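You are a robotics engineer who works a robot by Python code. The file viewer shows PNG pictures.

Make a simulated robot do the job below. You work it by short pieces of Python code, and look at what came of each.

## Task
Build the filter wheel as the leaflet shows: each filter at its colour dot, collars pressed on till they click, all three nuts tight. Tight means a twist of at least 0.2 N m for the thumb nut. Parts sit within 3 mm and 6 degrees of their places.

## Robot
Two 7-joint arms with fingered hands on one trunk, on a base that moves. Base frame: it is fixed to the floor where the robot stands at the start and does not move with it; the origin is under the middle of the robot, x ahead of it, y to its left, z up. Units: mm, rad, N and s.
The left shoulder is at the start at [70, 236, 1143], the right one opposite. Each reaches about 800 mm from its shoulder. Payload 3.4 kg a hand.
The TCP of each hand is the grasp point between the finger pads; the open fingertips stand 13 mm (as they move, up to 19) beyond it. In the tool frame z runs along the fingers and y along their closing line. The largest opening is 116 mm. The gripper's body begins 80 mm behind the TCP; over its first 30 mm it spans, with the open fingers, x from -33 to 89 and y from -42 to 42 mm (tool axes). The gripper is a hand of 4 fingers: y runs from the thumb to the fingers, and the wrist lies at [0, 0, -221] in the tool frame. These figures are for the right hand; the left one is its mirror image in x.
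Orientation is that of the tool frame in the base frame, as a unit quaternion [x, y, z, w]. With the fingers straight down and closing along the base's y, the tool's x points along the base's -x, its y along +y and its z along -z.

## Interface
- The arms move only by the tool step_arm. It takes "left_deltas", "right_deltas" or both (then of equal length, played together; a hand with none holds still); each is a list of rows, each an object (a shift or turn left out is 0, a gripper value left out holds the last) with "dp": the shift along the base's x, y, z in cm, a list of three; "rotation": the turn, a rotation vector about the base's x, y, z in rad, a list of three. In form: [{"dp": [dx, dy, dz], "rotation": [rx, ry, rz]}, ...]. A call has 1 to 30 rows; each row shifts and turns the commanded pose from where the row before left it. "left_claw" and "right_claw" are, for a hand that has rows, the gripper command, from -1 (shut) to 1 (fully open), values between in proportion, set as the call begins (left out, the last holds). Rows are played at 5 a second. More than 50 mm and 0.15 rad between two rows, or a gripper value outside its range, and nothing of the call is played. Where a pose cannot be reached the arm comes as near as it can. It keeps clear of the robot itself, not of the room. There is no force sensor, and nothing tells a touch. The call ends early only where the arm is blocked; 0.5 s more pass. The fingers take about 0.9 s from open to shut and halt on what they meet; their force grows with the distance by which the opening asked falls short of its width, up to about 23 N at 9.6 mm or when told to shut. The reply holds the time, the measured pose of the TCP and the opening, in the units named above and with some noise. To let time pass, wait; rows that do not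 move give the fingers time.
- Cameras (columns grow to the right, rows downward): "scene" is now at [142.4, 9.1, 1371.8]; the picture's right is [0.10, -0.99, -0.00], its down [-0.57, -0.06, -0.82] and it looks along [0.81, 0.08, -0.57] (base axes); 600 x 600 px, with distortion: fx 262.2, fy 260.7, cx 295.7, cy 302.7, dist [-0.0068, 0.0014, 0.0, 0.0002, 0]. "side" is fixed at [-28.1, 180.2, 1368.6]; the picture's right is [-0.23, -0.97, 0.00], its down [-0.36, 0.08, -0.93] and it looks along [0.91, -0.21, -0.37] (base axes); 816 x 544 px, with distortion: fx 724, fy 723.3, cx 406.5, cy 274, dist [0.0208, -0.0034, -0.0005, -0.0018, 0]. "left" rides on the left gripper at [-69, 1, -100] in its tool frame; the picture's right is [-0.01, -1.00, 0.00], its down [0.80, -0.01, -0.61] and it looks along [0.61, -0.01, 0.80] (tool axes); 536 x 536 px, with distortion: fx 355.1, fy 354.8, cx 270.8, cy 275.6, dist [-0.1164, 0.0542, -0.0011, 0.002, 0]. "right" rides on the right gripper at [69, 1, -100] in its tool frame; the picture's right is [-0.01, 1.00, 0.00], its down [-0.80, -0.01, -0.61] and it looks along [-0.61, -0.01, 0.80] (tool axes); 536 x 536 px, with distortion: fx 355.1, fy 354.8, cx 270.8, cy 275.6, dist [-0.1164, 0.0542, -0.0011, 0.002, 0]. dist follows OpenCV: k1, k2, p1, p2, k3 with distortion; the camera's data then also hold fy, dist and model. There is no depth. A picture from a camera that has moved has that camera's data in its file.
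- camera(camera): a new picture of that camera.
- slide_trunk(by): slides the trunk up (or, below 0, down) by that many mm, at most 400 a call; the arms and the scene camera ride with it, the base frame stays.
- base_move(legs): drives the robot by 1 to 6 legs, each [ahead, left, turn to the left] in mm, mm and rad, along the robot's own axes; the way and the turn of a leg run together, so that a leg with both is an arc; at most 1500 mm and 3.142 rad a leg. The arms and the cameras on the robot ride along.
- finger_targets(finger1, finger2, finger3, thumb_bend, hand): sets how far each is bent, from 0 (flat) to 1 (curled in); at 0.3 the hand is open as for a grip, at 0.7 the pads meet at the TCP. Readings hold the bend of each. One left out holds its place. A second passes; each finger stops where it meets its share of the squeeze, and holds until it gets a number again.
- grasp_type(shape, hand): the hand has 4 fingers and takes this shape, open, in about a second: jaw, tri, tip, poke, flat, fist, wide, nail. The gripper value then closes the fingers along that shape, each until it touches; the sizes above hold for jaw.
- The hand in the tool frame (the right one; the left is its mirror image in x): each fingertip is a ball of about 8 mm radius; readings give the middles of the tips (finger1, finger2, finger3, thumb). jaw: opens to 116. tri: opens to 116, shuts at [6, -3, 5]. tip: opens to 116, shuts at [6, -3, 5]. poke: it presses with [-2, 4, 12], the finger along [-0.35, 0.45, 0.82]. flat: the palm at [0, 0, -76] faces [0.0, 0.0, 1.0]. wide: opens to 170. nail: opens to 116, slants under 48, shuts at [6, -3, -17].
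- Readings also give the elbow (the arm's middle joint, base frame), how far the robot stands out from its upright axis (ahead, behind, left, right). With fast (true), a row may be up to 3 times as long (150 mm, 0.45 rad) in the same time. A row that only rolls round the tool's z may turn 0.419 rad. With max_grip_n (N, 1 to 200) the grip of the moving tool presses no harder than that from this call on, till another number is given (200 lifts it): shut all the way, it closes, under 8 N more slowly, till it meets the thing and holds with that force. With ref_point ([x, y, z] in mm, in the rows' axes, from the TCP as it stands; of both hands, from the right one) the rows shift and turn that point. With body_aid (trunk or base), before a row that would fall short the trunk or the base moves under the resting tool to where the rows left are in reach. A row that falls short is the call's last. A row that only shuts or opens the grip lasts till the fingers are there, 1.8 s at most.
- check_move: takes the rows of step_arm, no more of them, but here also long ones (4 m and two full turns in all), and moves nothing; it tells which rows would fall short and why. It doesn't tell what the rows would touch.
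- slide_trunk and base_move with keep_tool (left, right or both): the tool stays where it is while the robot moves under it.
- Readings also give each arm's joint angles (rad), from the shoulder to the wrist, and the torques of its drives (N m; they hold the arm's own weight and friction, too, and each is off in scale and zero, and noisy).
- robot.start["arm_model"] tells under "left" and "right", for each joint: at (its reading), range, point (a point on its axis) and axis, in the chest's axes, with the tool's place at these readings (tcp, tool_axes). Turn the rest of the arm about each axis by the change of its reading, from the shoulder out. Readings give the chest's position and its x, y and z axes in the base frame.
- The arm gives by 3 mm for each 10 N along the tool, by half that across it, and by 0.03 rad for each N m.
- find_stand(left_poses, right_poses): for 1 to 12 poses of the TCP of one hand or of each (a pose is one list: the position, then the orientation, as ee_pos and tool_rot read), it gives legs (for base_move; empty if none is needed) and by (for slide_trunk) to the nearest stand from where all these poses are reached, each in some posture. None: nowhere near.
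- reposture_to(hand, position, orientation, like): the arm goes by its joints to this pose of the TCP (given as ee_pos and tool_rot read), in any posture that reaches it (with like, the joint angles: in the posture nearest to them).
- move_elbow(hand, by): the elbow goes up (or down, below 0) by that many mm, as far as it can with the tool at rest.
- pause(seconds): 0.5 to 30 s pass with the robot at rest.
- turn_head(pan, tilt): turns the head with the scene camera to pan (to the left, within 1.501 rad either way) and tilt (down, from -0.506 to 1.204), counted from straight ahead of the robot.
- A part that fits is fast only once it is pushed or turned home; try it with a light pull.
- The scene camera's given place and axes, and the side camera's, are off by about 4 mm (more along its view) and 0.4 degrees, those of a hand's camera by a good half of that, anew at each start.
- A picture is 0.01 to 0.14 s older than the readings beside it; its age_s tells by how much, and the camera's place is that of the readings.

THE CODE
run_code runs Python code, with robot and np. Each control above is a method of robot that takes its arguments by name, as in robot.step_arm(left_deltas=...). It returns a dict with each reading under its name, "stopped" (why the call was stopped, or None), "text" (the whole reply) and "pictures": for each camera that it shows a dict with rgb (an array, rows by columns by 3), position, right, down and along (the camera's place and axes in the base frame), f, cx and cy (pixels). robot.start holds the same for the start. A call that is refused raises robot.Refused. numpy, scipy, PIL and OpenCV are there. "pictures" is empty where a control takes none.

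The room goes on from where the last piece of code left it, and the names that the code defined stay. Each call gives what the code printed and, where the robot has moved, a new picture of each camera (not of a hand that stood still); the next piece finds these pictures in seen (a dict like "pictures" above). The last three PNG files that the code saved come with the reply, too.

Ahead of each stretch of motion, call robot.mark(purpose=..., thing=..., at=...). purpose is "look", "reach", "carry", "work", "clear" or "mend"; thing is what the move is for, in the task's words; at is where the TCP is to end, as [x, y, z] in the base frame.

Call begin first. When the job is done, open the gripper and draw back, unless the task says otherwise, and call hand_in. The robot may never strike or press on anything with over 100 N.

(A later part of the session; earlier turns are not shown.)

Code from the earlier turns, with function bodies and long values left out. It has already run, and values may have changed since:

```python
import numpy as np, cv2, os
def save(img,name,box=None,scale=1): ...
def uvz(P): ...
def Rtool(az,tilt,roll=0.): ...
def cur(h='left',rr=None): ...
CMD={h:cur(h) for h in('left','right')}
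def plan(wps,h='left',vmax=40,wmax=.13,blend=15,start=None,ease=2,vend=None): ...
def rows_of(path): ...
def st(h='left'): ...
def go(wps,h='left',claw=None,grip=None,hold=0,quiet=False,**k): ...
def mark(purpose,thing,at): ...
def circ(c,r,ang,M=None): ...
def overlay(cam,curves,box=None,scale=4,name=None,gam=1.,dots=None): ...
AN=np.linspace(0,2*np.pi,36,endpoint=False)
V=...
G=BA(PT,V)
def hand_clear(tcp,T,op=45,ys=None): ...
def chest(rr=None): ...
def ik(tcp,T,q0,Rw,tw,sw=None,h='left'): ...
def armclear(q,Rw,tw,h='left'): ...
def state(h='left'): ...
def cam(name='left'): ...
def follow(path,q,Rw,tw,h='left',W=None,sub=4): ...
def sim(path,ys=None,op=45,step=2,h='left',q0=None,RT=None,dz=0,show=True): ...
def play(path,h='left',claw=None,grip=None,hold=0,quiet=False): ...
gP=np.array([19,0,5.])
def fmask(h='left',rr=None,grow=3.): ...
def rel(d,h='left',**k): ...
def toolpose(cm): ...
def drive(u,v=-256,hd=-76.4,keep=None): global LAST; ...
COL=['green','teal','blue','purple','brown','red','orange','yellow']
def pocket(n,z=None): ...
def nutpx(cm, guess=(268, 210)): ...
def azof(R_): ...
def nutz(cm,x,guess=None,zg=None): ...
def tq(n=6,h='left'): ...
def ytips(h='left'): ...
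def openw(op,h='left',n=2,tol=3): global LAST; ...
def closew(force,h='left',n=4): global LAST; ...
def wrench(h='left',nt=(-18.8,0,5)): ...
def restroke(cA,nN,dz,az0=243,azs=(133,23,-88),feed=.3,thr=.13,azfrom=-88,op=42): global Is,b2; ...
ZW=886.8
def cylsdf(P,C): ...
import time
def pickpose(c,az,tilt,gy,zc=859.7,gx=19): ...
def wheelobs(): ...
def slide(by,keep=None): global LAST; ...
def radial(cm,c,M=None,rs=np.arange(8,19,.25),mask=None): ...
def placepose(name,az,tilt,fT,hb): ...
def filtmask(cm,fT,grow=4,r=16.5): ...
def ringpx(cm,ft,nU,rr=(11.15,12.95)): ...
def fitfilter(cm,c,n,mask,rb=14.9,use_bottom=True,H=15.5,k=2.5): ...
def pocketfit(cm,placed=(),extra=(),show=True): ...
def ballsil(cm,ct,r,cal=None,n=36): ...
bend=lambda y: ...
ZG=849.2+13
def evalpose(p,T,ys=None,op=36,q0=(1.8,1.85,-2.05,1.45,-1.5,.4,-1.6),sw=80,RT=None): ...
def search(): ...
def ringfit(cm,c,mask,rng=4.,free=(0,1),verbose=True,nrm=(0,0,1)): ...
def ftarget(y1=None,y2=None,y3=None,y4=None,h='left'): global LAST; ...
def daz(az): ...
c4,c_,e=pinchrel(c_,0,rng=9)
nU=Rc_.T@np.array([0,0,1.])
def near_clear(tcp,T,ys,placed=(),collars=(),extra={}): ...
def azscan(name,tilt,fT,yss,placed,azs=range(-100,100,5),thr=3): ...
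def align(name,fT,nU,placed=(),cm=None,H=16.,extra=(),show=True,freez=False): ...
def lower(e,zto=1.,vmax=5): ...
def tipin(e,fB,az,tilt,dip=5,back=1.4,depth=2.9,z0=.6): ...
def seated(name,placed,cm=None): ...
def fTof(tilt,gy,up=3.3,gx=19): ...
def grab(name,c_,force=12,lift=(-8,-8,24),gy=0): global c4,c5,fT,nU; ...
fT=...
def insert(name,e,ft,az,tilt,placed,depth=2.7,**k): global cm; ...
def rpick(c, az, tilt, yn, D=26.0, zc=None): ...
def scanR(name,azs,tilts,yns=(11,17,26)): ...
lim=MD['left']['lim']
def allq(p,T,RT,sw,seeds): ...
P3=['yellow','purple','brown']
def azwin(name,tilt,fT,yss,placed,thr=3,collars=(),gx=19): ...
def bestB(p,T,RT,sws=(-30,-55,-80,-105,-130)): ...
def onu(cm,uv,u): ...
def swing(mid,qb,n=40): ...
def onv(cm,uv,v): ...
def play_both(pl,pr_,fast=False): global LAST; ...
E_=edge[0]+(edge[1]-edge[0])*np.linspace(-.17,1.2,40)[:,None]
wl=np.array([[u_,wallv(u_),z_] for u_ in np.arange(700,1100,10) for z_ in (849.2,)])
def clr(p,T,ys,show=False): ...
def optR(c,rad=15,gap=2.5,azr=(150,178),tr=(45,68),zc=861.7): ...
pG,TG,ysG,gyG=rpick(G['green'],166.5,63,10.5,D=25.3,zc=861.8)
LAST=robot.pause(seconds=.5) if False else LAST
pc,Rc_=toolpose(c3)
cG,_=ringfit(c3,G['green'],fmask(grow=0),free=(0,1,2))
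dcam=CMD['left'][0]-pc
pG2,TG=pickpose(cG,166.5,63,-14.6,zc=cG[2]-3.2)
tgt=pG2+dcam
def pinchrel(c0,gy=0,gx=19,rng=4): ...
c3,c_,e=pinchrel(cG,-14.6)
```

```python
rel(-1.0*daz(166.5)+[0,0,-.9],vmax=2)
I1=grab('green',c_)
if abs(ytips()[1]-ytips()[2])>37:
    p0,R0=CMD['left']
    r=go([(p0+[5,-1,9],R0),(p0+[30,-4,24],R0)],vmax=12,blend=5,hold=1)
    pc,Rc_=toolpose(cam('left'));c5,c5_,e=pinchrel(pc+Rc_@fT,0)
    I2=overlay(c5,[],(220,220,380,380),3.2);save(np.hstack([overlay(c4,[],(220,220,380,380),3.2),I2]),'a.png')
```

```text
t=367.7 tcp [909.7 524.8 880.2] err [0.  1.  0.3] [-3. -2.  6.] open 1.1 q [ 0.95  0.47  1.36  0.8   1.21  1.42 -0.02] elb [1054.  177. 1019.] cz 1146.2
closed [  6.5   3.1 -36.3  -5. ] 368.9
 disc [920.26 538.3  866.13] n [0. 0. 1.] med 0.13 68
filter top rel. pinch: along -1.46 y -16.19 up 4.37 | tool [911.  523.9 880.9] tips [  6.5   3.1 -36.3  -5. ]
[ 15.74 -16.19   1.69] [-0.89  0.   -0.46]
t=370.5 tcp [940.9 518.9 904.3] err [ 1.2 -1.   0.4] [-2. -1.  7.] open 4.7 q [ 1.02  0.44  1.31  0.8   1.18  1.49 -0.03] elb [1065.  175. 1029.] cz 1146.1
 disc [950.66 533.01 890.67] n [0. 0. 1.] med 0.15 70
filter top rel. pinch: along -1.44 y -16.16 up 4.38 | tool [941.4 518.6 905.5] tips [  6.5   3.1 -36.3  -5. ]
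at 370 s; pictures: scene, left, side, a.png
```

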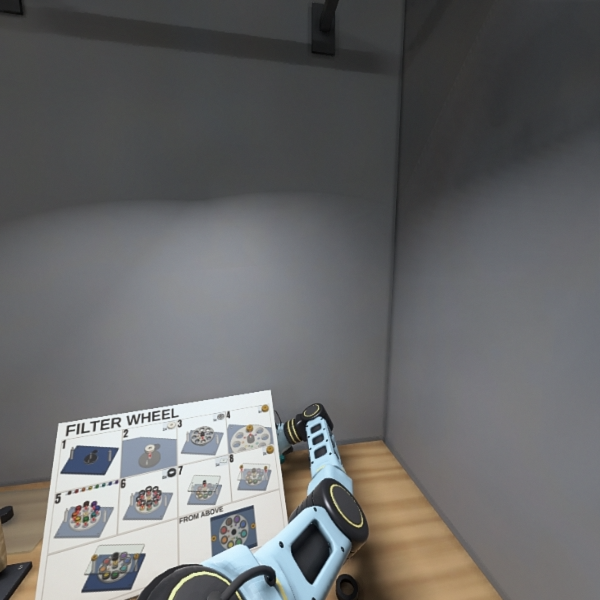

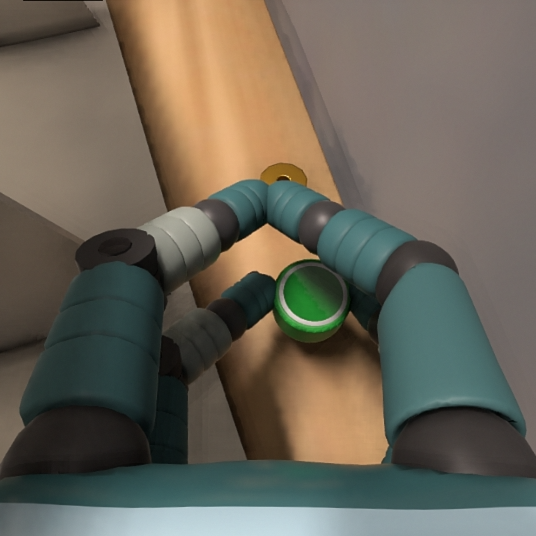

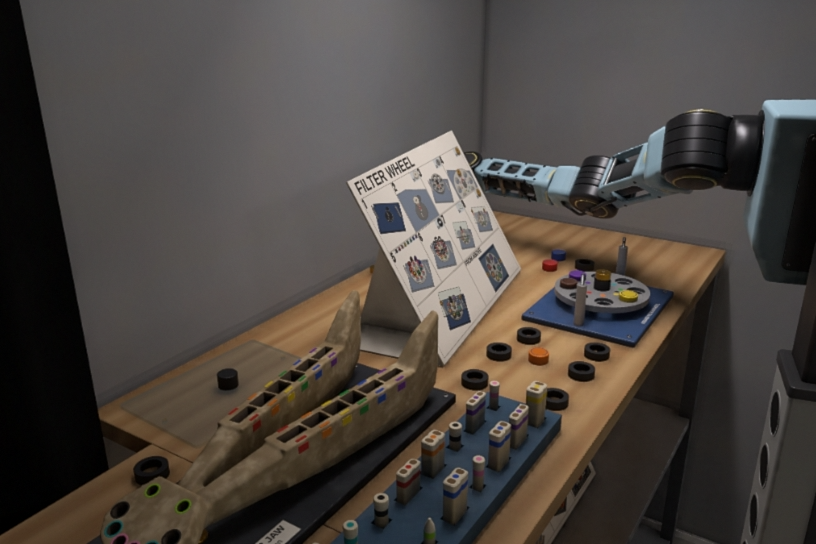

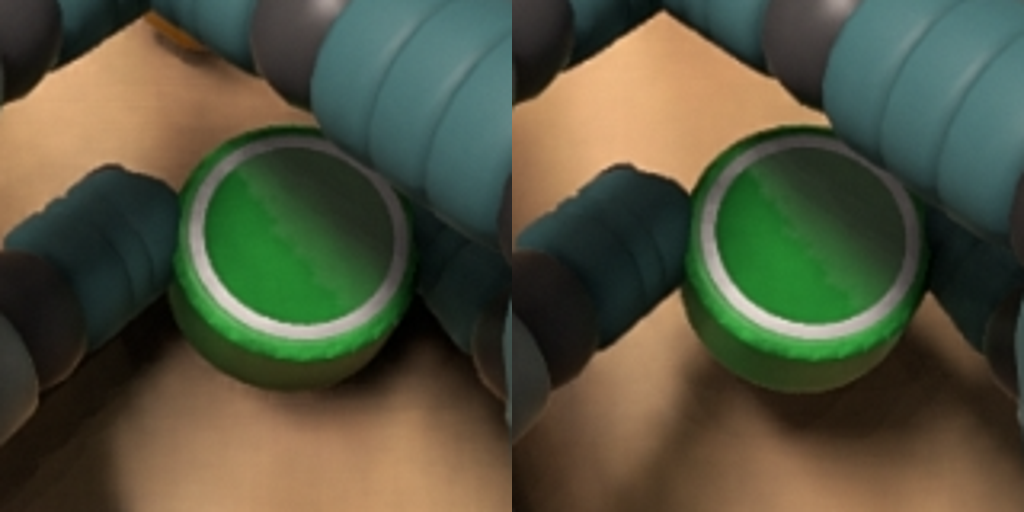

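```python
ysH=np.abs(ytips());ysR=[8,10,42.5,8];ext=np.array([[24,-16,7,19.]])
print(azwin('green',63,fT,[ysH,ysR],P3))
p0,R0=CMD['left'];pX=np.array([1095,485,1010.]);TX=Rtool(163,62)
exit_=plan([(np.array([1020,508,950.]),Rtool(165,62)),(pX,TX)],blend=25)
qX=sim(exit_,ys=ysH,step=2)
b0=uvz([*LAST['robot x, y, heading'][:2],0]);Rw,tw=chest()
for du,dv in ((0,-200),(0,-260),(0,-320)):
    sh=np.array([du,dv,0.]);RT2=(Rw,tw+sh)
    for az in (160,170):
        pP,TP=placepose('green',az,63,fT,12)
        pth=plan([(np.array([1010,110,1010.]),TP),(pP+[6,0,45],TP),(pP,TP)],start=(pX+sh,TX),blend=25)
        Q,E=follow(pth,qX,*RT2);jm=np.minimum(Q-lim[:,0],lim[:,1]-Q).min();ac=min(armclear(q_,*RT2)[0] for q_ in Q);pp=armclear(Q[-1],*RT2)[1]
        print(dv,az,'jm',jm.round(2),'err',E.max().round(1),'arm',ac,Q[-1].round(2),'elbow',pp[3].round())
```

```text
-180:10 -175:9 -170:5 130:5 135:7 140:9 145:11 150:13 155:15 160:17 165:15 170:13 175:11
0 [940. 520. 904.] e 0.0 [ 1.02  0.44  1.31  0.8   1.18  1.49 -0.03] sw -128 arm 38 {'obs': 23, 'wall': 8, 'table': 37}
2 [977. 514. 925.] e 0.1 [ 1.09  0.42  1.26  0.76  1.15  1.55 -0.02] sw -127 arm 51 {'obs': 47, 'wall': 14, 'table': 58}
4 [1035.  503.  962.] e 0.2 [1.22 0.42 1.18 0.61 1.1  1.67 0.02] sw -124 arm 82 {'obs': 55, 'wall': 25, 'table': 95}
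6 [1085.  488. 1002.] e 0.2 [1.37 0.45 1.11 0.39 1.06 1.81 0.09] sw -122 arm 69 {'obs': 71, 'wall': 41, 'table': 135}
7 [1095.  485. 1010.] e 0.3 [1.45 0.52 1.1  0.19 1.06 1.87 0.17] sw 56 arm 59 {'obs': 78, 'wall': 44, 'table': 143}
-200 160 jm 0.0 err 221.0 arm 10 [1.12 0.46 2.35 0.1  0.06 2.01 0.58] elbow [1064.  -27. 1025.]
-200 170 jm 0.0 err 206.5 arm 17 [1.13 0.51 2.45 0.12 0.04 2.01 0.63] elbow [1057.  -18. 1029.]
-260 160 jm 0.02 err 180.8 arm 51 [1.17 0.56 2.23 0.08 0.13 1.98 0.47] elbow [1050.  -65. 1044.]
-260 170 jm 0.0 err 160.8 arm 58 [1.18 0.6  2.34 0.09 0.09 2.01 0.53] elbow [1043.  -59. 1047.]
-320 160 jm 0.02 err 141.9 arm 59 [1.2  0.65 2.05 0.06 0.29 1.89 0.38] elbow [1033. -107. 1060.]
-320 170 jm 0.03 err 117.8 arm 59 [1.23 0.68 2.36 0.08 0.02 1.97 0.45] elbow [1032. -106. 1060.]
at 370 s; pictures: none, as the robot has not moved
```

```python
pX=np.array([1078,462,1000.]);TX=Rtool(150,55)
exit_=plan([(np.array([1030,506,950.]),Rtool(161,60)),(pX,TX)],blend=22)
qX=sim(exit_,ys=ysH,step=1)
for dv in (-80,-160,-240): print(dv,{k:round(v) for k,v in hand_clear(pX+[0,dv,0],TX,ys=ysH).items()},armclear(qX,Rw,tw+[0,dv,0])[0])
for du,dv in ((0,-240),(0,-300),(40,-260)):
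    sh=np.array([du,dv,0.]);RT2=(Rw,tw+sh)
    for az in (160,170):
        pP,TP=placepose('green',az,63,fT,12)
        pth=plan([(np.array([1000,100,1010.]),Rtool(az-3,60)),(pP+[6,0,45],TP),(pP,TP)],start=(pX+sh,TX),blend=25)
        Q,E=follow(pth,qX,*RT2);jm=np.minimum(Q-lim[:,0],lim[:,1]-Q).min();ac=min(armclear(q_,*RT2)[0] for q_ in Q);pp=armclear(Q[-1],*RT2)[1]
        print(du,dv,az,'jm',jm.round(2),'err',E.max().round(1),'arm',ac,Q[-1].round(2),'elbow',pp[3].round())
```

```text
0 [940. 520. 904.] e 0.0 [ 1.02  0.44  1.31  0.8   1.18  1.49 -0.03] sw -128 arm 38 {'obs': 23, 'wall': 8, 'table': 37}
1 [951. 518. 910.] e 0.0 [ 1.03  0.42  1.3   0.82  1.17  1.49 -0.04] sw -127 arm 38 {'obs': 31, 'wall': 10, 'table': 42}
2 [977. 514. 923.] e 0.1 [ 1.08  0.39  1.26  0.83  1.16  1.51 -0.06] sw -126 arm 45 {'obs': 44, 'wall': 15, 'table': 56}
3 [1006.  510.  938.] e 0.1 [ 1.13  0.36  1.23  0.81  1.15  1.54 -0.07] sw -125 arm 56 {'obs': 53, 'wall': 21, 'table': 72}
4 [1033.  501.  955.] e 0.1 [ 1.17  0.3   1.2   0.86  1.14  1.55 -0.11] sw -124 arm 64 {'obs': 54, 'wall': 32, 'table': 89}
5 [1053.  484.  974.] e 0.2 [ 1.19  0.17  1.18  1.04  1.15  1.51 -0.24] sw -123 arm 71 {'obs': 41, 'wall': 53, 'table': 110}
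6 [1071.  469.  992.] e 0.1 [ 1.21  0.07  1.16  1.17  1.16  1.49 -0.35] sw -122 arm 85 {'obs': 41, 'wall': 72, 'table': 128}
7 [1078.  462. 1000.] e 0.0 [ 1.22  0.03  1.15  1.22  1.16  1.48 -0.39] sw -121 arm 91 {'obs': 45, 'wall': 81, 'table': 136}
-80 {'obs': 37, 'wall': 161, 'table': 136, 'rw': 104} 106
-160 {'obs': 77, 'wall': 241, 'table': 136, 'rw': 104} 106
-240 {'obs': 74, 'wall': 321, 'table': 136, 'rw': 104} 106
0 -240 160 jm 0.03 err 0.4 arm 13 [ 0.5  -0.37  0.91  2.05  1.37  1.64 -0.45] elbow [1057. -293.  924.]
0 -240 170 jm 0.03 err 0.3 arm 49 [ 0.74 -0.37  1.11  1.92  1.19  1.62 -0.31] elbow [1101. -280.  960.]
0 -300 160 jm 0.09 err 0.1 arm 68 [ 0.87 -0.31  1.25  1.86  1.19  1.35 -0.38] elbow [1119. -318.  980.]
0 -300 170 jm 0.2 err 0.1 arm 74 [ 0.91 -0.21  1.26  1.71  1.13  1.51 -0.26] elbow [1122. -287.  986.]
40 -260 160 jm 0.03 err 0.3 arm 24 [ 0.59 -0.37  1.09  2.1   1.38  1.46 -0.5 ] elbow [1112. -307.  935.]
40 -260 170 jm 0.06 err 0.2 arm 65 [ 0.85 -0.34  1.29  1.96  1.16  1.43 -0.35] elbow [1155. -286.  976.]
at 370 s; pictures: none, as the robot has not moved
```

```python
r=play(exit_)
drive(b0[0],b0[1]-300,-76.5)
pP,TP=placepose('green',167,63,fT,12)
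pth=plan([(np.array([1005,85,1000.]),Rtool(163,60)),(pP+[6,0,45],TP),(pP,TP)],blend=22,vmax=36)
q=sim(pth,ys=ysH,step=1)
print([near_clear(p,T,ysH,P3) for p,T in pth])
print(robot.check_move(left_deltas=rows_of(pth))['text'][:300])
```

```text
t=372.4 tcp [1078.2  461.4 1000.9] err [ 0.2 -0.6  0.9] [0. 5. 4.] open 4.7 q [ 1.23  0.04  1.15  1.22  1.15  1.48 -0.38] elb [1143.   86. 1066.] cz 1146.1
stopped None | clock 374.5 | base uv [ 891.22 -554.51] hd -75.9 | chest z 1146.1 out [548.0, 263.0, 688.0, 556.0]
left tcp [1075.5   168.75  999.1 ] x [ 0.5  -0.28 -0.82] z [-0.72  0.4  -0.57] open 4.7 q [1.227, 0.033, 1.154, 1.216, 1.15, 1.477, -0.382] elbow [1146. -209. 1065.]
0 [1075.  169.  999.] e 0.0 [ 1.23  0.03  1.15  1.22  1.15  1.48 -0.38] sw -121 arm 108 {'obs': 52, 'wall': 374, 'table': 136}
1 [1068.  160.  999.] e 0.0 [ 1.21  0.01  1.15  1.26  1.14  1.49 -0.38] sw -121 arm 112 {'obs': 47, 'wall': 381, 'table': 135}
2 [1052.  141.  999.] e 0.0 [ 1.18 -0.04  1.15  1.36  1.12  1.5  -0.39] sw -122 arm 122 {'obs': 29, 'wall': 397, 'table': 135}
3 [1033.  118. 1000.] e 0.1 [ 1.14 -0.09  1.15  1.47  1.09  1.51 -0.4 ] sw -122 arm 131 {'obs': 23, 'wall': 416, 'table': 135}
4 [1014.   96.  999.] e 0.0 [ 1.1  -0.14  1.15  1.57  1.07  1.53 -0.4 ] sw -123 arm 122 {'obs': 26, 'wall': 435, 'table': 134}
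5 [994.  77. 994.] e 0.1 [ 1.06 -0.18  1.16  1.67  1.06  1.52 -0.4 ] sw -123 arm 111 {'obs': 28, 'wall': 452, 'table': 128}
6 [973.  62. 983.] e 0.1 [ 1.   -0.23  1.18  1.75  1.06  1.5  -0.39] sw -123 arm 98 {'obs': 25, 'wall': 466, 'table': 116}
7 [958.  52. 964.] e 0.1 [ 0.95 -0.25  1.21  1.8   1.08  1.48 -0.36] sw -124 arm 86 {'obs': 25, 'wall': 475, 'table': 97}
8 [953.  50. 940.] e 0.1 [ 0.91 -0.26  1.24  1.79  1.12  1.46 -0.32] sw -124 arm 77 {'obs': 23, 'wall': 477, 'table': 73}
9 [951.  50. 930.] e 0.0 [ 0.9  -0.26  1.25  1.78  1.13  1.46 -0.3 ] sw -124 arm 73 {'obs': 24, 'wall': 477, 'table': 62}
[(53.1, 'sR'), (47.8, 'sR'), (31.0, 'sR'), (26.3, 'sR'), (29.6, 'sR'), (31.4, 'sR'), (27.9, 'sR'), (27.0, 'sR'), (20.3, 'nut'), (18.8, 'hub')]
every row is in reach
left fingertips at the last pose, as now bent (base frame): [[956.0, -453.0, 946.0], [967.0, -467.0, 912.0], [1001.0, -446.0, 912.0], [965.0, -448.0, 946.0]]
at 375 s; pictures: scene, right, left, side
```

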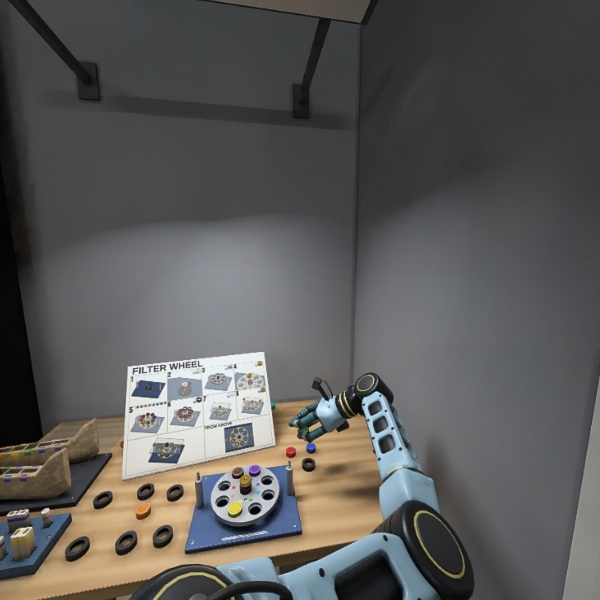

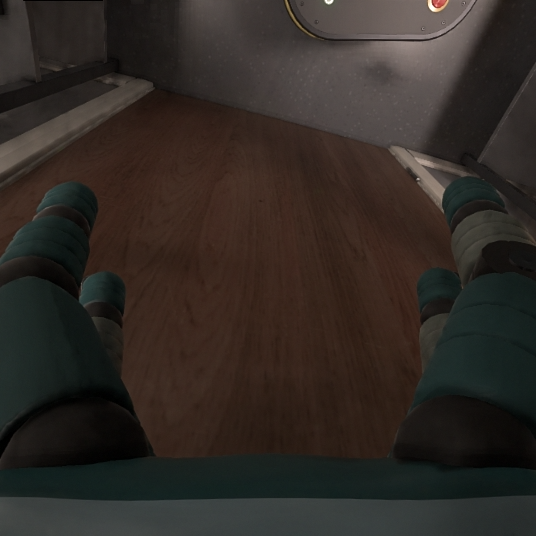

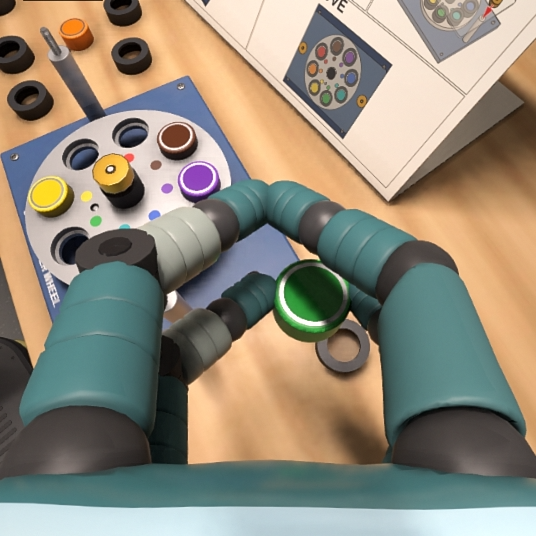

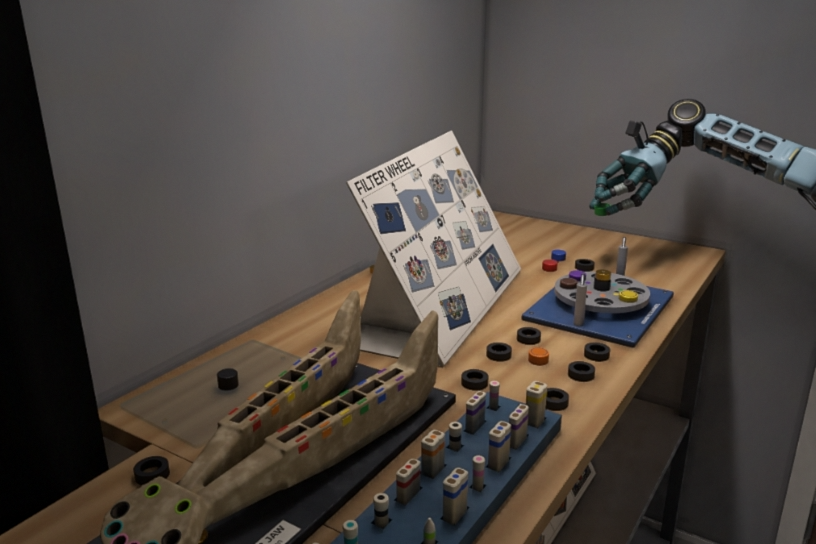

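```python
r=play(pth,hold=2)
placed=list(P3)
fmask_def=fmask
cm,e,ft,pk=align('green',fT,nU,placed)
if np.linalg.norm(ft-fT)<1.5 and np.linalg.norm(e[:2])<7:
    fT=ft.copy();lower(e,zto=1.4)
    cm,e,ft,pk=align('green',fT,nU,placed)
p_,R_t=toolpose(cm);cb=p_+R_t@(ft-15.3*nU)
overlay(cm,[circ(pk,15.2,AN),circ(cb,14.9,AN)],(230,220,390,380),4,'a.png',gam=.7)
```

```text
t=377.3 tcp [951.   48.6 933. ] err [-0.3 -1.9  3.4] [ 1. -1. -1.] open 4.7 q [ 0.9  -0.26  1.26  1.78  1.13  1.45 -0.3 ] elb [1124. -300.  986.] cz 1145.8
 wheel [939.47 117.58 887.4  -91.22   0.     0.  ] med 0.12 n 62
top in tool [ 15.8  -16.14   1.57] [ 15.68 -16.11   1.43] px [312.92 292.66] axis [ 0. -0.  1.] bottom rel. pocket [ 1.06 -3.42 14.07] tool [951.7  47.5 932.3]
t=379.3 tcp [949.8  50.5 918.6] err [-0.5 -3.4  1.7] [ 2.  1. -1.] open 4.7 q [ 0.89 -0.25  1.27  1.75  1.15  1.45 -0.27] elb [1119. -297.  981.] cz 1145.8
 wheel [939.65 117.22 888.   -91.4    0.     0.  ] med 0.13 n 87
top in tool [ 15.8  -16.18   1.57] [ 15.73 -16.17   1.49] px [313.03 292.67] axis [ 0. -0.  1.] bottom rel. pocket [0.53 0.31 1.36] tool [951.   50.8 920.1]
at 379 s; pictures: scene, left, side, a.png
```

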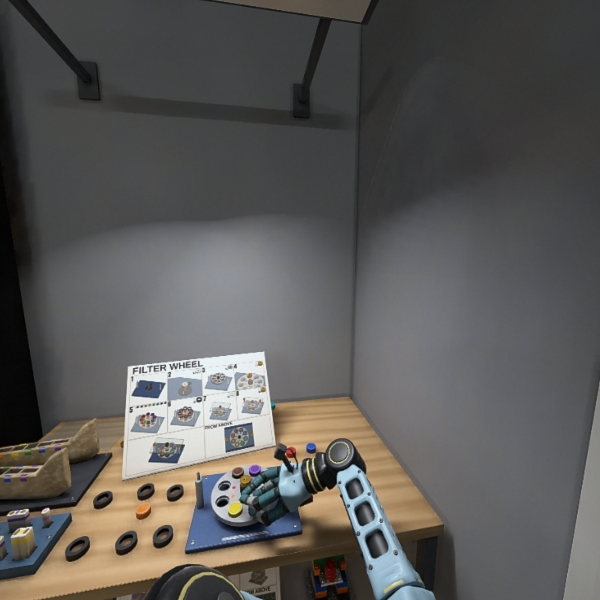

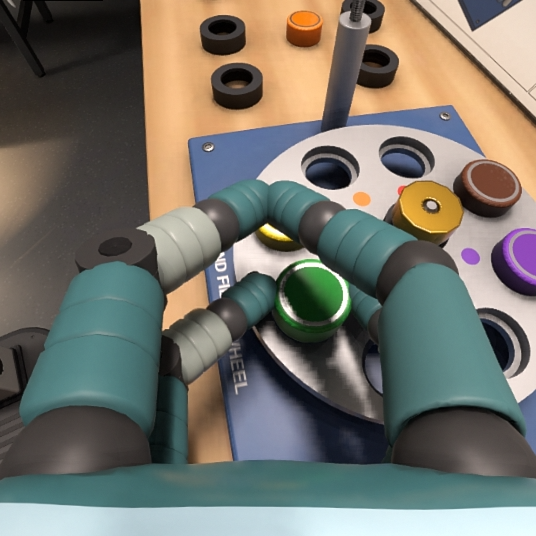

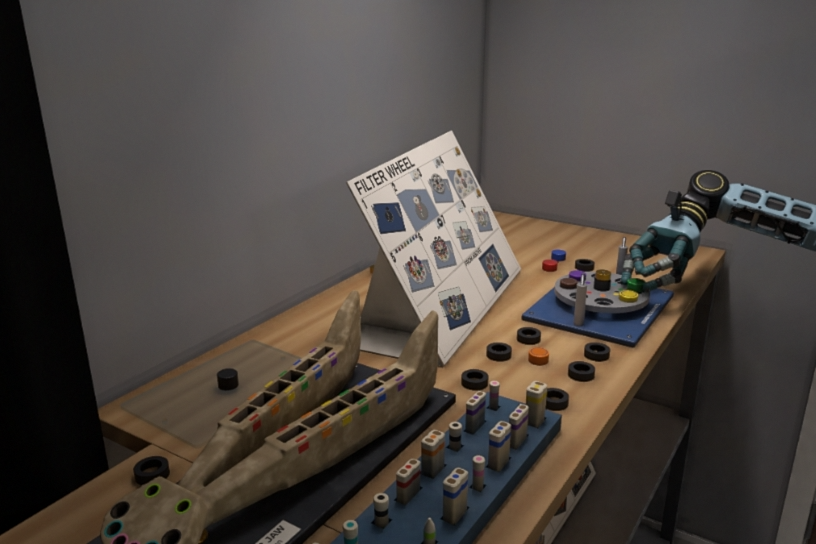

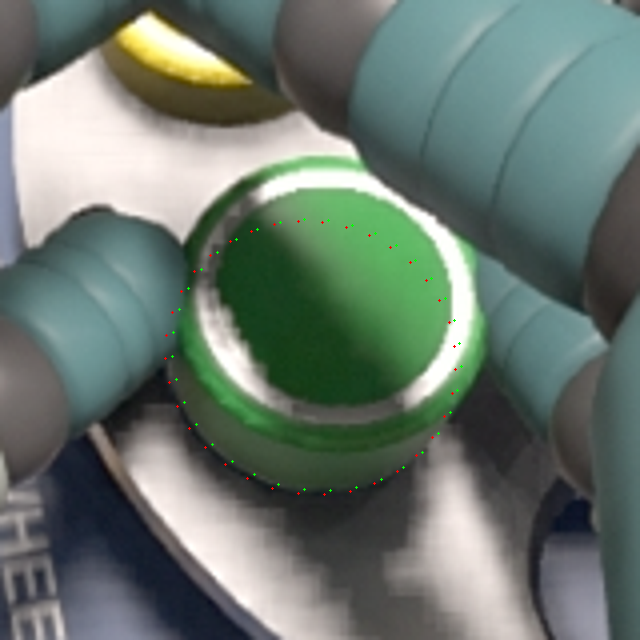

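```python
e=insert('green',e,ft,167,63,placed)
if e[2]<-1.5:
    mark('clear','green filter',CMD['left'][0]+[0,0,40])
    ftarget(8,11,42,8);seated('green',placed)
```

```text
t=381.6 tcp [949.1  51.7 913.9] err [-0.4 -1.9  1. ] [10. -3. -3.] open 4.7 q [ 0.88 -0.26  1.28  1.75  1.16  1.44 -0.26] elb [1119. -295.  980.] cz 1145.8
 wheel [939.41 118.22 887.93 -91.43   0.     0.  ] med 0.11 n 85
top in tool [ 15.78 -16.35   1.61] [ 16.54 -16.5    2.51] px [313.48 292.57] axis [ 0.   -0.01  1.  ] bottom rel. pocket [-0.75  0.5  -3.8 ] tool [949.5  51.5 914.8]
[-4.54 -0.65 -0.26]
tips [  8.   10.8 -42.2  -8.1] 383.0
 wheel [939.55 118.38 887.05 -91.22   0.     0.  ] med 0.11 n 81
 disc [959.83  66.59 896.83] n [0. 0. 1.] med 0.1 74
green top rel pocket [-0.04  0.4   9.78] tips [  8.   10.8 -42.2  -8.1]
at 383 s; pictures: scene, left, side, a.png
```

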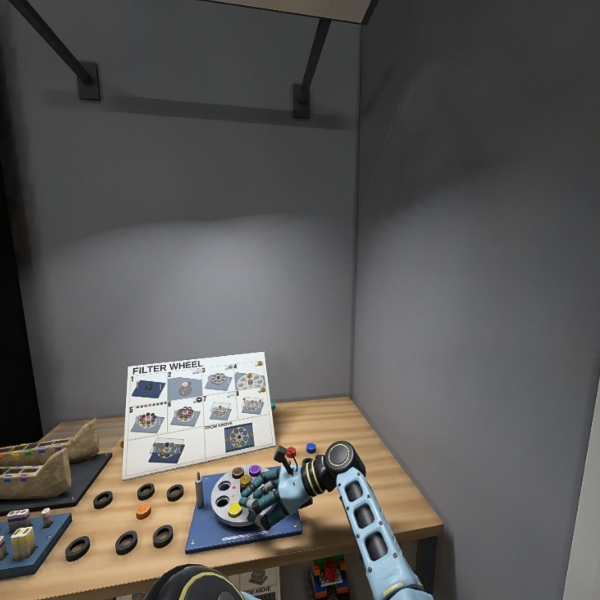

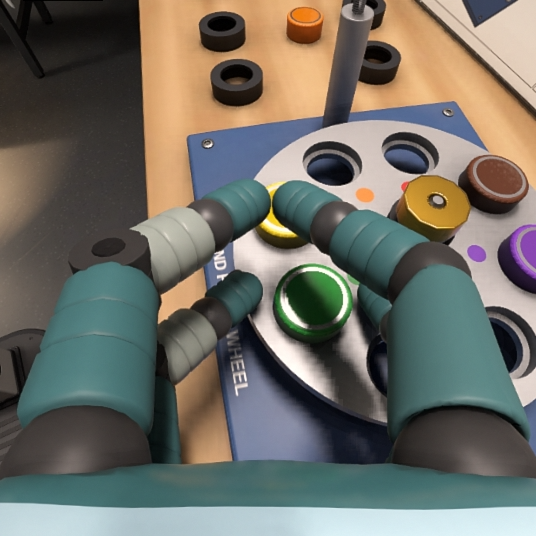

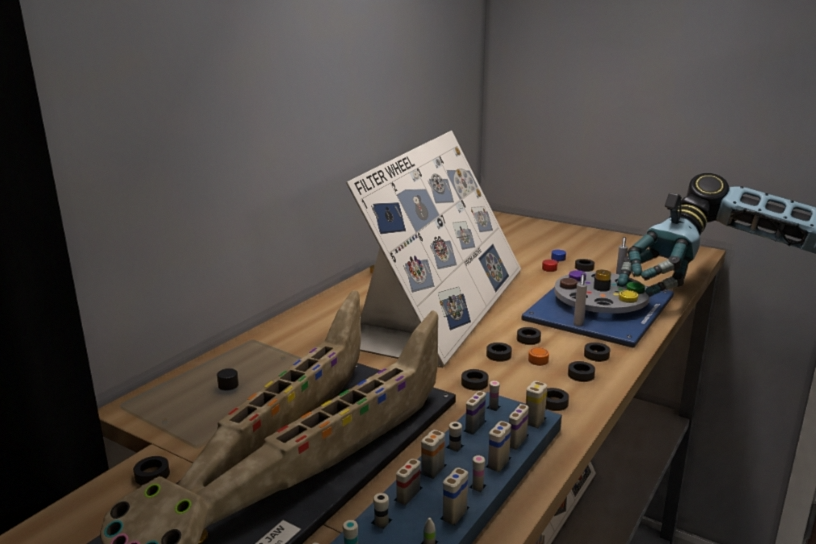

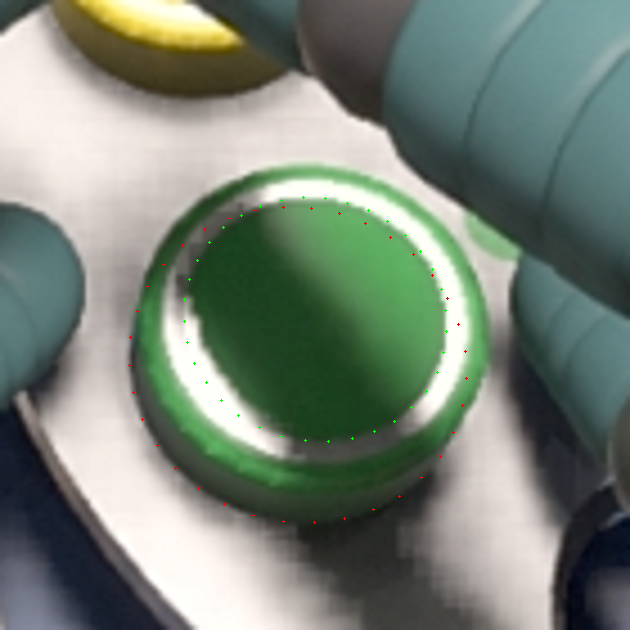

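```python
P4=P3+['green'];ysO=[8,11,42,8];ysH=[6,4,36,5]
for tilt in (36,42): print(tilt,azwin('teal',tilt,fTof(tilt,-15.8),[ysH,ysO],P4))
for tilt in (36,42):
    for az in (125,135,145):
        p,T=pickpose(G['teal'],az,tilt,-15.5,zc=ZG);print(tilt,az,np.round(clr(p,T,ysO)),(p-221*T[:,2]).round())
Rw,tw=chest();p0,R0=CMD['left'];b0=uvz([*LAST['robot x, y, heading'][:2],0])
TX=Rtool(148,48);pX=np.array([1082,185,1005.])
out=plan([(p0+[2,-1,40],R0),(np.array([990,75,1005.]),Rtool(160,57)),(pX,TX)],blend=20,vmax=40)
Q,E=follow(out,np.array(LAST['left_joint angles']),Rw,tw);qX=Q[-1];print(qX.round(2),[near_clear(p,T,ysO,P4)[0] for p,T in out])
tilt=40;pT,TT=pickpose(G['teal'],133,tilt,-15.5,zc=ZG);pP,TP=placepose('teal',210,tilt,fTof(tilt,-15.8),12)
for du,dv in ((0,200),(0,230),(0,260),(40,215)):
    sh=np.array([du,dv,0.]);RT2=(Rw,tw+sh)
    a=plan([(pT+[22,-22,45],TT),(pT,TT)],start=(pX+sh,TX));Q,E=follow(a,qX,*RT2)
    b=plan([(pT+[25,-25,60],TT),(np.array([1085,380,1010.]),Rtool(160,40)),(np.array([1020,170,1020.]),Rtool(200,40)),(pP+[0,0,50],TP),(pP,TP)],start=(pT,TT));Q2,E2=follow(b,Q[-1],*RT2)
    for nm,Q_,E_2 in (('pick',Q,E),('place',Q2,E2)):
        print(du,dv,nm,'jm',np.minimum(Q_-lim[:,0],lim[:,1]-Q_).min().round(2),'err',E_2.max().round(1),'arm',min(armclear(q_,*RT2)[0] for q_ in Q_),Q_[-1].round(2),armclear(Q_[-1],*RT2)[1][3].round())
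```

```text
36 -160:6 -155:9 -150:13 -145:14 -140:12 -135:11 -130:7 -125:4 -5:5 0:6 5:7 10:8 15:6 80:7 85:6 90:4 95:3
42 -150:9 -145:11 -140:11 -135:8 -130:4 -10:3 -5:4 0:4 5:5 10:6 15:4 75:4 80:6 85:4
36 125 [18. 14.] [1092.  432. 1056.]
36 135 [19. 12.] [1110.  443. 1056.]
36 145 [21. 10.] [1125.  457. 1056.]
42 125 [17. 18.] [1104.  416. 1043.]
42 135 [18. 16.] [1124.  429. 1043.]
42 145 [21. 14.] [1141.  446. 1043.]
[ 1.31  0.1   1.18  1.16  1.22  1.47 -0.45] [1.8, 5.7, 20.7, 26.4, 38.6, 37.0, 32.6, 38.4, 57.8, 65.5]
0 200 pick jm 0.17 err 4.1 arm 46 [ 1.24  0.8   1.36  0.25  1.41  1.13 -0.36] [1005.  141. 1098.]
0 200 place jm 0.0 err 195.8 arm 46 [ 2.29 -0.17  2.34  2.14  0.4   1.16  0.8 ] [1118.  -80. 1311.]
0 230 pick jm 0.5 err 0.2 arm 54 [ 1.2   0.51  1.44  0.76  1.46  1.1  -0.61] [1065.  127. 1069.]
0 230 place jm 0.0 err 86.9 arm 54 [ 1.06 -0.4   1.27  2.1   1.19  2.01 -0.03] [1145. -100. 1025.]
0 260 pick jm 0.5 err 0.2 arm 54 [ 1.19  0.34  1.46  1.03  1.5   1.08 -0.72] [1095.  123. 1056.]
0 260 place jm 0.0 err 76.2 arm 54 [ 1.07 -0.4   1.31  2.16  1.19  2.01 -0.04] [1146.  -70. 1027.]
40 215 pick jm 0.5 err 0.1 arm 54 [ 1.19  0.58  1.48  0.76  1.49  1.06 -0.68] [1089.  124. 1069.]
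40 215 place jm 0.0 err 42.9 arm 54 [ 0.94 -0.38  1.24  2.23  1.24  2.01 -0.13] [1171. -113.  999.]
at 383 s; pictures: none, as the robot has not moved
```

```python
tilt=38;pT,TT=pickpose(G['teal'],133,tilt,-15.5,zc=ZG);pP,TP=placepose('teal',213,tilt,fTof(tilt,-15.8),12)
for sw in (-45,-60,-75):
    qR,_=ik(pX,TX,qX,Rw,tw,sw);print(sw,qR.round(2),'elbow',armclear(qR,Rw,tw)[1][3].round(),'was',armclear(qX,Rw,tw)[1][3].round())
    for du,dv in ((0,225),(-40,240),(0,250)):
        sh=np.array([du,dv,0.]);RT2=(Rw,tw+sh)
        a=plan([(pT+[22,-22,45],TT),(pT,TT)],start=(pX+sh,TX));Q,E=follow(a,qR,*RT2)
        b=plan([(pT+[25,-25,60],TT),(np.array([1075,380,1000.]),Rtool(165,38)),(np.array([1010,190,1005.]),Rtool(205,38)),(pP+[0,0,50],TP),(pP,TP)],start=(pT,TT));Q2,E2=follow(b,Q[-1],*RT2)
        for nm,Q_,E_2 in (('pick',Q,E),('place',Q2,E2)):
            print('   ',du,dv,nm,'jm',np.minimum(Q_-lim[:,0],lim[:,1]-Q_).min().round(2),'err',E_2.max().round(1),'arm',min(armclear(q_,*RT2)[0] for q_ in Q_),Q_[-1].round(2),armclear(Q_[-1],*RT2)[1][3].round())
```

```text
-45 [ 2.    0.19  2.17  1.13 -0.05  1.13  0.09] elbow [1121. -176. 1241.] was [1142. -193. 1088.]
    0 225 pick jm 0.14 err 0.4 arm 50 [ 1.69  0.75  2.43  0.6  -0.02  0.89 -0.24] [1034.  157. 1148.]
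    0 225 place jm 0.09 err 0.3 arm 50 [ 2.27 -0.25  2.33  2.2   0.52  1.17  0.76] [1123.  -77. 1306.]
    -40 240 pick jm 0.13 err 0.3 arm 45 [ 1.65  0.68  2.43  0.55  0.01  0.96 -0.18] [1009.  162. 1141.]
    -40 240 place jm 0.03 err 0.2 arm 45 [ 2.27 -0.32  2.4   2.13  0.57  1.26  0.86] [1086.  -81. 1301.]
    0 250 pick jm 0.2 err 0.2 arm 52 [ 1.83  0.63  2.36  0.89 -0.05  0.76 -0.2 ] [1057.  165. 1181.]
    0 250 place jm 0.03 err 0.2 arm 52 [ 2.33 -0.31  2.39  2.28  0.54  1.15  0.8 ] [1117.  -69. 1314.]
-60 [ 1.87  0.12  1.97  1.13  0.23  1.14 -0.05] elbow [1137. -189. 1214.] was [1142. -193. 1088.]
    0 225 pick jm 0.34 err 0.4 arm 51 [ 1.61  0.69  2.23  0.6   0.3   0.9  -0.34] [1044.  151. 1137.]
    0 225 place jm 0.03 err 0.7 arm 51 [ 2.2  -0.32  2.27  2.2   0.61  1.22  0.68] [1135.  -90. 1288.]
    -40 240 pick jm 0.35 err 0.3 arm 46 [ 1.58  0.63  2.22  0.55  0.31  0.97 -0.27] [1017.  157. 1131.]
    -40 240 place jm 0.04 err 0.4 arm 46 [ 2.27 -0.32  2.4   2.13  0.57  1.26  0.86] [1086.  -80. 1302.]
    0 250 pick jm 0.37 err 0.2 arm 53 [ 1.73  0.56  2.19  0.89  0.29  0.77 -0.35] [1072.  155. 1164.]
    0 250 place jm 0.03 err 0.8 arm 53 [ 2.33 -0.3   2.4   2.28  0.54  1.15  0.8 ] [1116.  -69. 1315.]
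-75 [ 1.73  0.07  1.77  1.13  0.51  1.19 -0.19] elbow [1148. -196. 1183.] was [1142. -193. 1088.]
    0 225 pick jm 0.47 err 0.3 arm 51 [ 1.52  0.64  2.02  0.6   0.62  0.94 -0.42] [1051.  145. 1123.]
    0 225 place jm 0.04 err 0.6 arm 51 [ 2.21 -0.31  2.28  2.2   0.6   1.21  0.69] [1133.  -89. 1290.]
    -40 240 pick jm 0.47 err 0.2 arm 47 [ 1.5   0.59  2.    0.55  0.62  1.   -0.34] [1022.  152. 1119.]
    -40 240 place jm 0.03 err 1.4 arm 47 [ 2.26 -0.32  2.39  2.13  0.58  1.26  0.85] [1087.  -82. 1300.]
    0 250 pick jm 0.47 err 0.2 arm 53 [ 1.61  0.49  2.02  0.89  0.63  0.82 -0.49] [1084.  146. 1143.]
    0 250 place jm 0.03 err 0.9 arm 53 [ 2.33 -0.31  2.39  2.28  0.54  1.15  0.8 ] [1117.  -69. 1314.]
at 383 s; pictures: none, as the robot has not moved
```

```python
def ranges(azs,cs,thr):
    out=[];cur_=[]
    for a,c in list(zip(azs,cs))+[(None,-9)]:
        if c>thr: cur_.append((a,c))
        elif cur_:
            b=max(cur_,key=lambda t:t[1]);out.append(f'[{cur_[0][0]}..{cur_[-1][0]}] best {b[0]}:{b[1]:.0f}');cur_=[]
    return ' '.join(out)
def win(name,tilt,gy,placed,collars=(),rad=15,zt=9.5,thr=3,dopen=2.5):
    yss=[[6,rad+5+gy,rad+5-gy,6],[8,rad+8+dopen+gy,rad+8+dopen-gy,8]];azs=list(range(0,360,5));cs=[]
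    for az in azs:
        T=Rtool(az,tilt);p=np.r_[pocket(name)[:2],ZW+zt]-T@np.array([19,gy,5.]);cs.append(min(near_clear(p,T,ys,placed,collars)[0] for ys in yss))
    return ranges(azs,cs,thr)
P5=P4+['teal']
for name,pl in (('blue',P5),('red',P5+['blue']),('orange',P5+['blue','red'])):
    for tilt in (22,32,42):
        print(name,tilt,*[f'\n      gy {gy}: '+win(name,tilt,gy,pl) for gy in (0,-10,10)])
```

```text
blue 22 
      gy 0: [125..140] best 130:6 [260..260] best 260:4 
      gy -10: [130..135] best 130:6 
      gy 10: [120..140] best 125:6 [265..275] best 270:6
blue 32 
      gy 0: [130..140] best 135:5 [280..280] best 280:4 
      gy -10: [130..140] best 135:5 
      gy 10: [125..140] best 130:7 [260..280] best 275:7
blue 42 
      gy 0: [270..285] best 280:6 
      gy -10: [275..290] best 285:8 
      gy 10: [135..135] best 135:3 [270..285] best 280:7
red 22 
      gy 0: [20..50] best 30:6 [170..205] best 200:7 
      gy -10: [0..55] best 0:6 [185..205] best 200:6 [265..270] best 265:7 [350..355] best 355:6 
      gy 10: [40..50] best 45:6 [170..205] best 185:10
red 32 
      gy 0: [0..50] best 35:11 [170..195] best 190:8 [255..260] best 255:4 
      gy -10: [0..55] best 20:12 [170..195] best 190:9 [260..275] best 260:6 [355..355] best 355:5 
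      gy 10: [25..45] best 40:6 [170..195] best 190:8 [250..250] best 250:3
red 42 
      gy 0: [10..30] best 20:11 [180..190] best 185:5 [250..265] best 255:7 
      gy -10: [20..40] best 30:11 [175..190] best 190:5 [255..265] best 255:6 
      gy 10: [0..0] best 0:4 [15..20] best 20:4 [180..185] best 185:5 [250..265] best 255:7
orange 22 
      gy 0: [80..80] best 80:3 [305..320] best 310:6 
      gy -10: [310..315] best 310:6 
      gy 10: [85..95] best 90:6 [300..320] best 305:6
orange 32 
      gy 0: [100..100] best 100:4 [305..320] best 315:5 
      gy -10: [310..320] best 315:5 
      gy 10: [80..100] best 95:7 [305..320] best 310:7
orange 42 
      gy 0: [90..105] best 100:6 
      gy -10: [95..110] best 105:7 
      gy 10: [90..100] best 100:7 [315..315] best 315:3
at 383 s; pictures: none, as the robot has not moved
```

```python
print(COL)
ALLF=list(COL)
t0=time.time()
def win2(name,tilt,gy,collars,zt,thr=2.5,dopen=2.):
    pl=[n for n in ALLF if n!=name and n not in collars];return win(name,tilt,gy,pl,collars,rad=19,zt=zt,thr=thr,dopen=dopen)
for name in COL:
    i=COL.index(name);nb=[COL[(i+1)%8],COL[i-1]]
    print(name)
    for tilt in (25,40):
        for gy in (-12,12):
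            print('   ',tilt,gy,'both',win2(name,tilt,gy,nb,10),'|| none',win2(name,tilt,gy,[],10))
print(time.time()-t0)
```

```text
['green', 'teal', 'blue', 'purple', 'brown', 'red', 'orange', 'yellow']
green
    25 -12 both [35..45] best 40:5 [180..195] best 185:6 || none [35..45] best 40:6 [170..195] best 180:8
    25 12 both [30..45] best 35:6 [180..185] best 185:5 || none [30..50] best 40:8 [175..185] best 180:5
    40 -12 both [30..35] best 30:4 [190..200] best 195:5 || none [30..50] best 35:7 [170..200] best 185:6
    40 12 both [25..35] best 25:5 [190..190] best 190:4 || none [25..50] best 35:7 [170..190] best 185:6
teal
    25 -12 both [80..90] best 85:5 [225..240] best 230:6 || none [80..90] best 85:6 [215..240] best 225:8
    25 12 both [225..230] best 230:5 || none [220..230] best 225:5
    40 -12 both [75..80] best 75:4 || none [75..95] best 80:7 [215..225] best 225:5
    40 12 both [70..80] best 70:5 || none [70..85] best 75:6
blue
    25 -12 both [125..135] best 130:5 || none [125..135] best 130:6
    25 12 both [120..135] best 125:6 [270..275] best 275:5 || none [120..140] best 130:8 [265..275] best 270:5
    40 -12 both [280..290] best 285:5 || none [275..290] best 285:5
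    40 12 both [280..280] best 280:4 || none [130..140] best 135:4 [260..280] best 275:6
purple
    25 -12 both [170..180] best 175:5 [315..330] best 320:6 || none [170..180] best 175:6 [305..330] best 315:8
    25 12 both [165..180] best 170:6 [315..320] best 320:5 || none [165..185] best 175:8 [310..320] best 315:5
    40 -12 both [165..170] best 165:4 [325..335] best 330:5 || none [165..185] best 170:7 [305..335] best 320:6
    40 12 both [160..170] best 160:5 [325..325] best 325:4 || none [160..185] best 170:7 [305..325] best 320:6
brown
    25 -12 both [0..15] best 5:6 [215..225] best 220:5 || none [0..15] best 0:8 [215..225] best 220:6 [350..355] best 355:6
    25 12 both [0..5] best 5:5 [210..225] best 215:6 || none [0..5] best 0:5 [210..230] best 220:8 [355..355] best 355:3
    40 -12 both [10..20] best 15:5 [210..215] best 210:4 || none [0..20] best 5:6 [210..230] best 215:7 [350..355] best 355:4
    40 12 both [10..10] best 10:4 [205..215] best 205:5 || none [0..10] best 5:6 [205..230] best 215:7 [350..355] best 355:3
red
    25 -12 both [45..60] best 50:6 [260..270] best 265:5 || none [35..60] best 45:8 [260..270] best 265:6
    25 12 both [45..50] best 50:5 || none [40..50] best 45:5
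    40 -12 both [255..260] best 255:4 || none [35..45] best 45:5 [255..275] best 260:7
    40 12 both [250..260] best 250:5 || none [250..265] best 255:5
orange
    25 -12 both [305..315] best 310:5 || none [305..315] best 310:6
    25 12 both [90..95] best 95:5 [300..315] best 305:6 || none [85..95] best 90:5 [300..320] best 310:8
    40 -12 both [100..110] best 105:5 || none [95..110] best 105:5
    40 12 both [100..100] best 100:4 || none [80..100] best 95:6 [310..320] best 315:4
yellow
    25 -12 both [0..0] best 0:3 [135..150] best 140:6 [350..355] best 355:5 || none [0..0] best 0:4 [125..150] best 135:8 [350..355] best 355:6
    25 12 both [0..0] best 0:3 [135..140] best 140:5 [345..355] best 350:6 || none [0..5] best 0:7 [130..140] best 135:5 [345..355] best 355:8
    40 -12 both [145..155] best 150:5 [345..350] best 345:4 || none [0..5] best 0:4 [125..155] best 140:6 [345..355] best 350:7
    40 12 both [145..145] best 145:4 [340..350] best 340:5 || none [0..5] best 0:4 [125..145] best 140:6 [340..355] best 350:7
7.4622485637664795
at 383 s; pictures: none, as the robot has not moved
```

```python
tilt=36;pT,TT=pickpose(G['teal'],133,tilt,-15.5,zc=ZG)
mark('reach','teal filter',pT)
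r=play(out)
LAST=robot.move_elbow(hand='left',by=125.);print(LAST['stopped']);st();state()
qn=np.array(LAST['left_joint angles']);Rw,tw=chest()
print([(dv,round(hand_clear(cur()[0]+[0,dv,0],cur()[1],ys=ysO)['obs']),armclear(qn,Rw,tw+[0,dv,0])[0]) for dv in (100,180,260)])
```

```text
t=385.3 tcp [1082.6  182.7 1006.2] err [ 0.6 -2.3  1.2] [-1.  2.  1.] open 0.9 q [ 1.32  0.09  1.19  1.17  1.22  1.47 -0.45] elb [1144. -192. 1088.] cz 1146.2
None
t=386.6 tcp [1082.3  182.8 1006.1] err [ 0.3 -2.2  1.1] [ 4. -3. -4.] open 0.9 q [ 1.85  0.08  1.93  1.18  0.3   1.13 -0.09] elb [1142. -195. 1212.] cz 1148.4
swivel -63 armclear 122 fk off [ 3.8  0.3 -1.2] shoulder [ 899. -307. 1149.] elbow [1142. -195. 1213.]
[(100, 93, 122), (180, 46, 122), (260, 43, 122)]
at 387 s; pictures: scene, left, side
```

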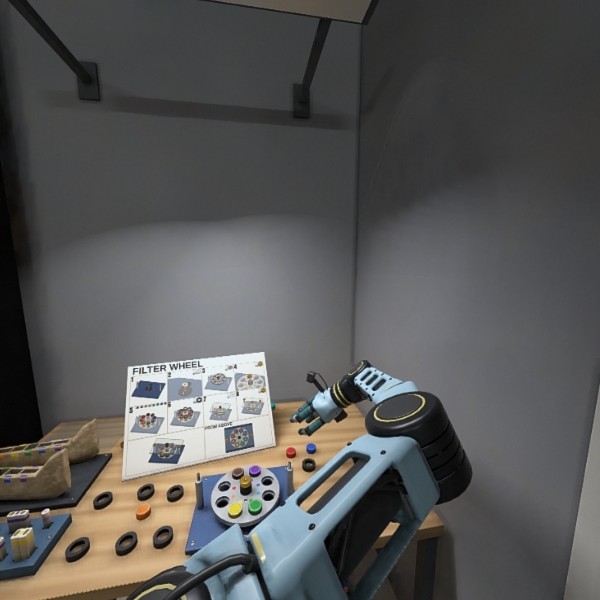

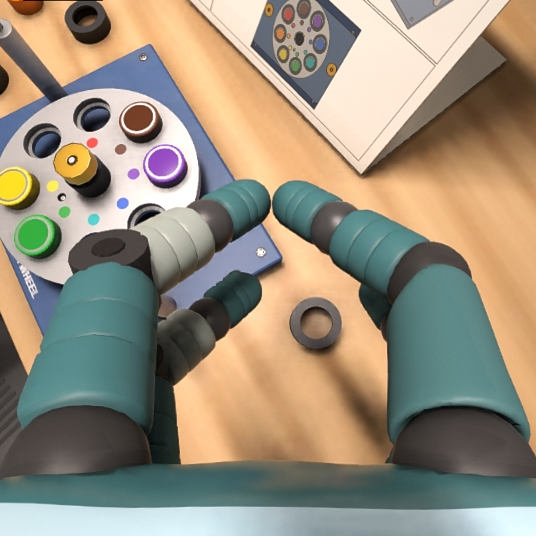

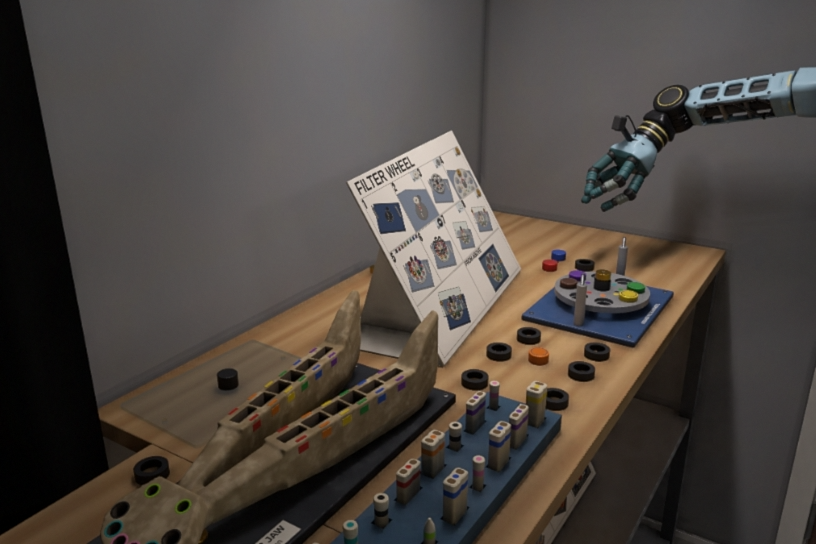

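```python
V['r3']=cam('left')
b0=uvz([*LAST['robot x, y, heading'][:2],0])
drive(b0[0],-290,-76.2)
preT=pT+[17,-15,34]
a=plan([(preT+[14,-14,40],TT),(preT,TT)],vmax=30,blend=15)
q=sim(a+plan([(pT,TT)],start=(preT,TT),vmax=20)[1:],ys=ysO,step=2)
r=play(a,hold=2)
c2=cam('left');cT,_=ringfit(c2,G['teal'],fmask(grow=0),free=(0,1,2));pc,Rc_=toolpose(c2);dcam=CMD['left'][0]-pc;print('cmd-cam',dcam,ytips())
```

```text
stopped None | clock 388.9 | base uv [ 893.02 -290.34] hd -76.4 | chest z 1148.4 out [541.0, 263.0, 704.0, 557.0]
left tcp [1092.2   446.61 1005.1 ] x [ 0.56 -0.36 -0.74] z [-0.62  0.4  -0.67] open 0.9 q [1.847, 0.086, 1.93, 1.169, 0.298, 1.129, -0.087] elbow [1150.   67. 1212.]
0 [1092.  447. 1005.] e 0.0 [ 1.85  0.09  1.93  1.17  0.3   1.13 -0.09] sw -63 arm 113 {'obs': 52, 'wall': 98, 'table': 145}
2 [1078.  467.  987.] e 0.1 [ 1.88  0.15  1.97  1.21  0.32  1.   -0.2 ] sw -59 arm 143 {'obs': 38, 'wall': 78, 'table': 129}
4 [1054.  499.  958.] e 0.1 [ 1.95  0.3   2.05  1.22  0.34  0.82 -0.4 ] sw -51 arm 100 {'obs': 44, 'wall': 48, 'table': 103}
6 [1038.  518.  920.] e 0.1 [ 1.9   0.4   2.1   1.16  0.35  0.75 -0.44] sw -49 arm 68 {'obs': 45, 'wall': 30, 'table': 66}
8 [1032.  523.  906.] e 0.0 [ 1.87  0.44  2.12  1.13  0.36  0.74 -0.44] sw -49 arm 60 {'obs': 41, 'wall': 25, 'table': 52}
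10 [1020.  533.  883.] e 0.0 [ 1.8   0.5   2.15  1.06  0.36  0.71 -0.44] sw -50 arm 48 {'obs': 23, 'wall': 14, 'table': 29}
11 [1018.  536.  877.] e 0.0 [ 1.79  0.51  2.16  1.05  0.37  0.71 -0.44] sw -50 arm 45 {'obs': 18, 'wall': 12, 'table': 24}
t=391.3 tcp [1033.4  520.   910.3] err [-1.3 -0.7 -1.1] [-0. -1.  2.] open 0.9 q [ 1.87  0.42  2.1   1.14  0.38  0.74 -0.45] elb [1100.  140. 1205.] cz 1147.2
 disc [1037.66  537.33  866.1 ] n [0. 0. 1.] med 0.08 42
cmd-cam [0.15 1.92 0.32] [  8.   10.8 -42.2  -8.1]
at 391 s; pictures: scene, right, left, side
```

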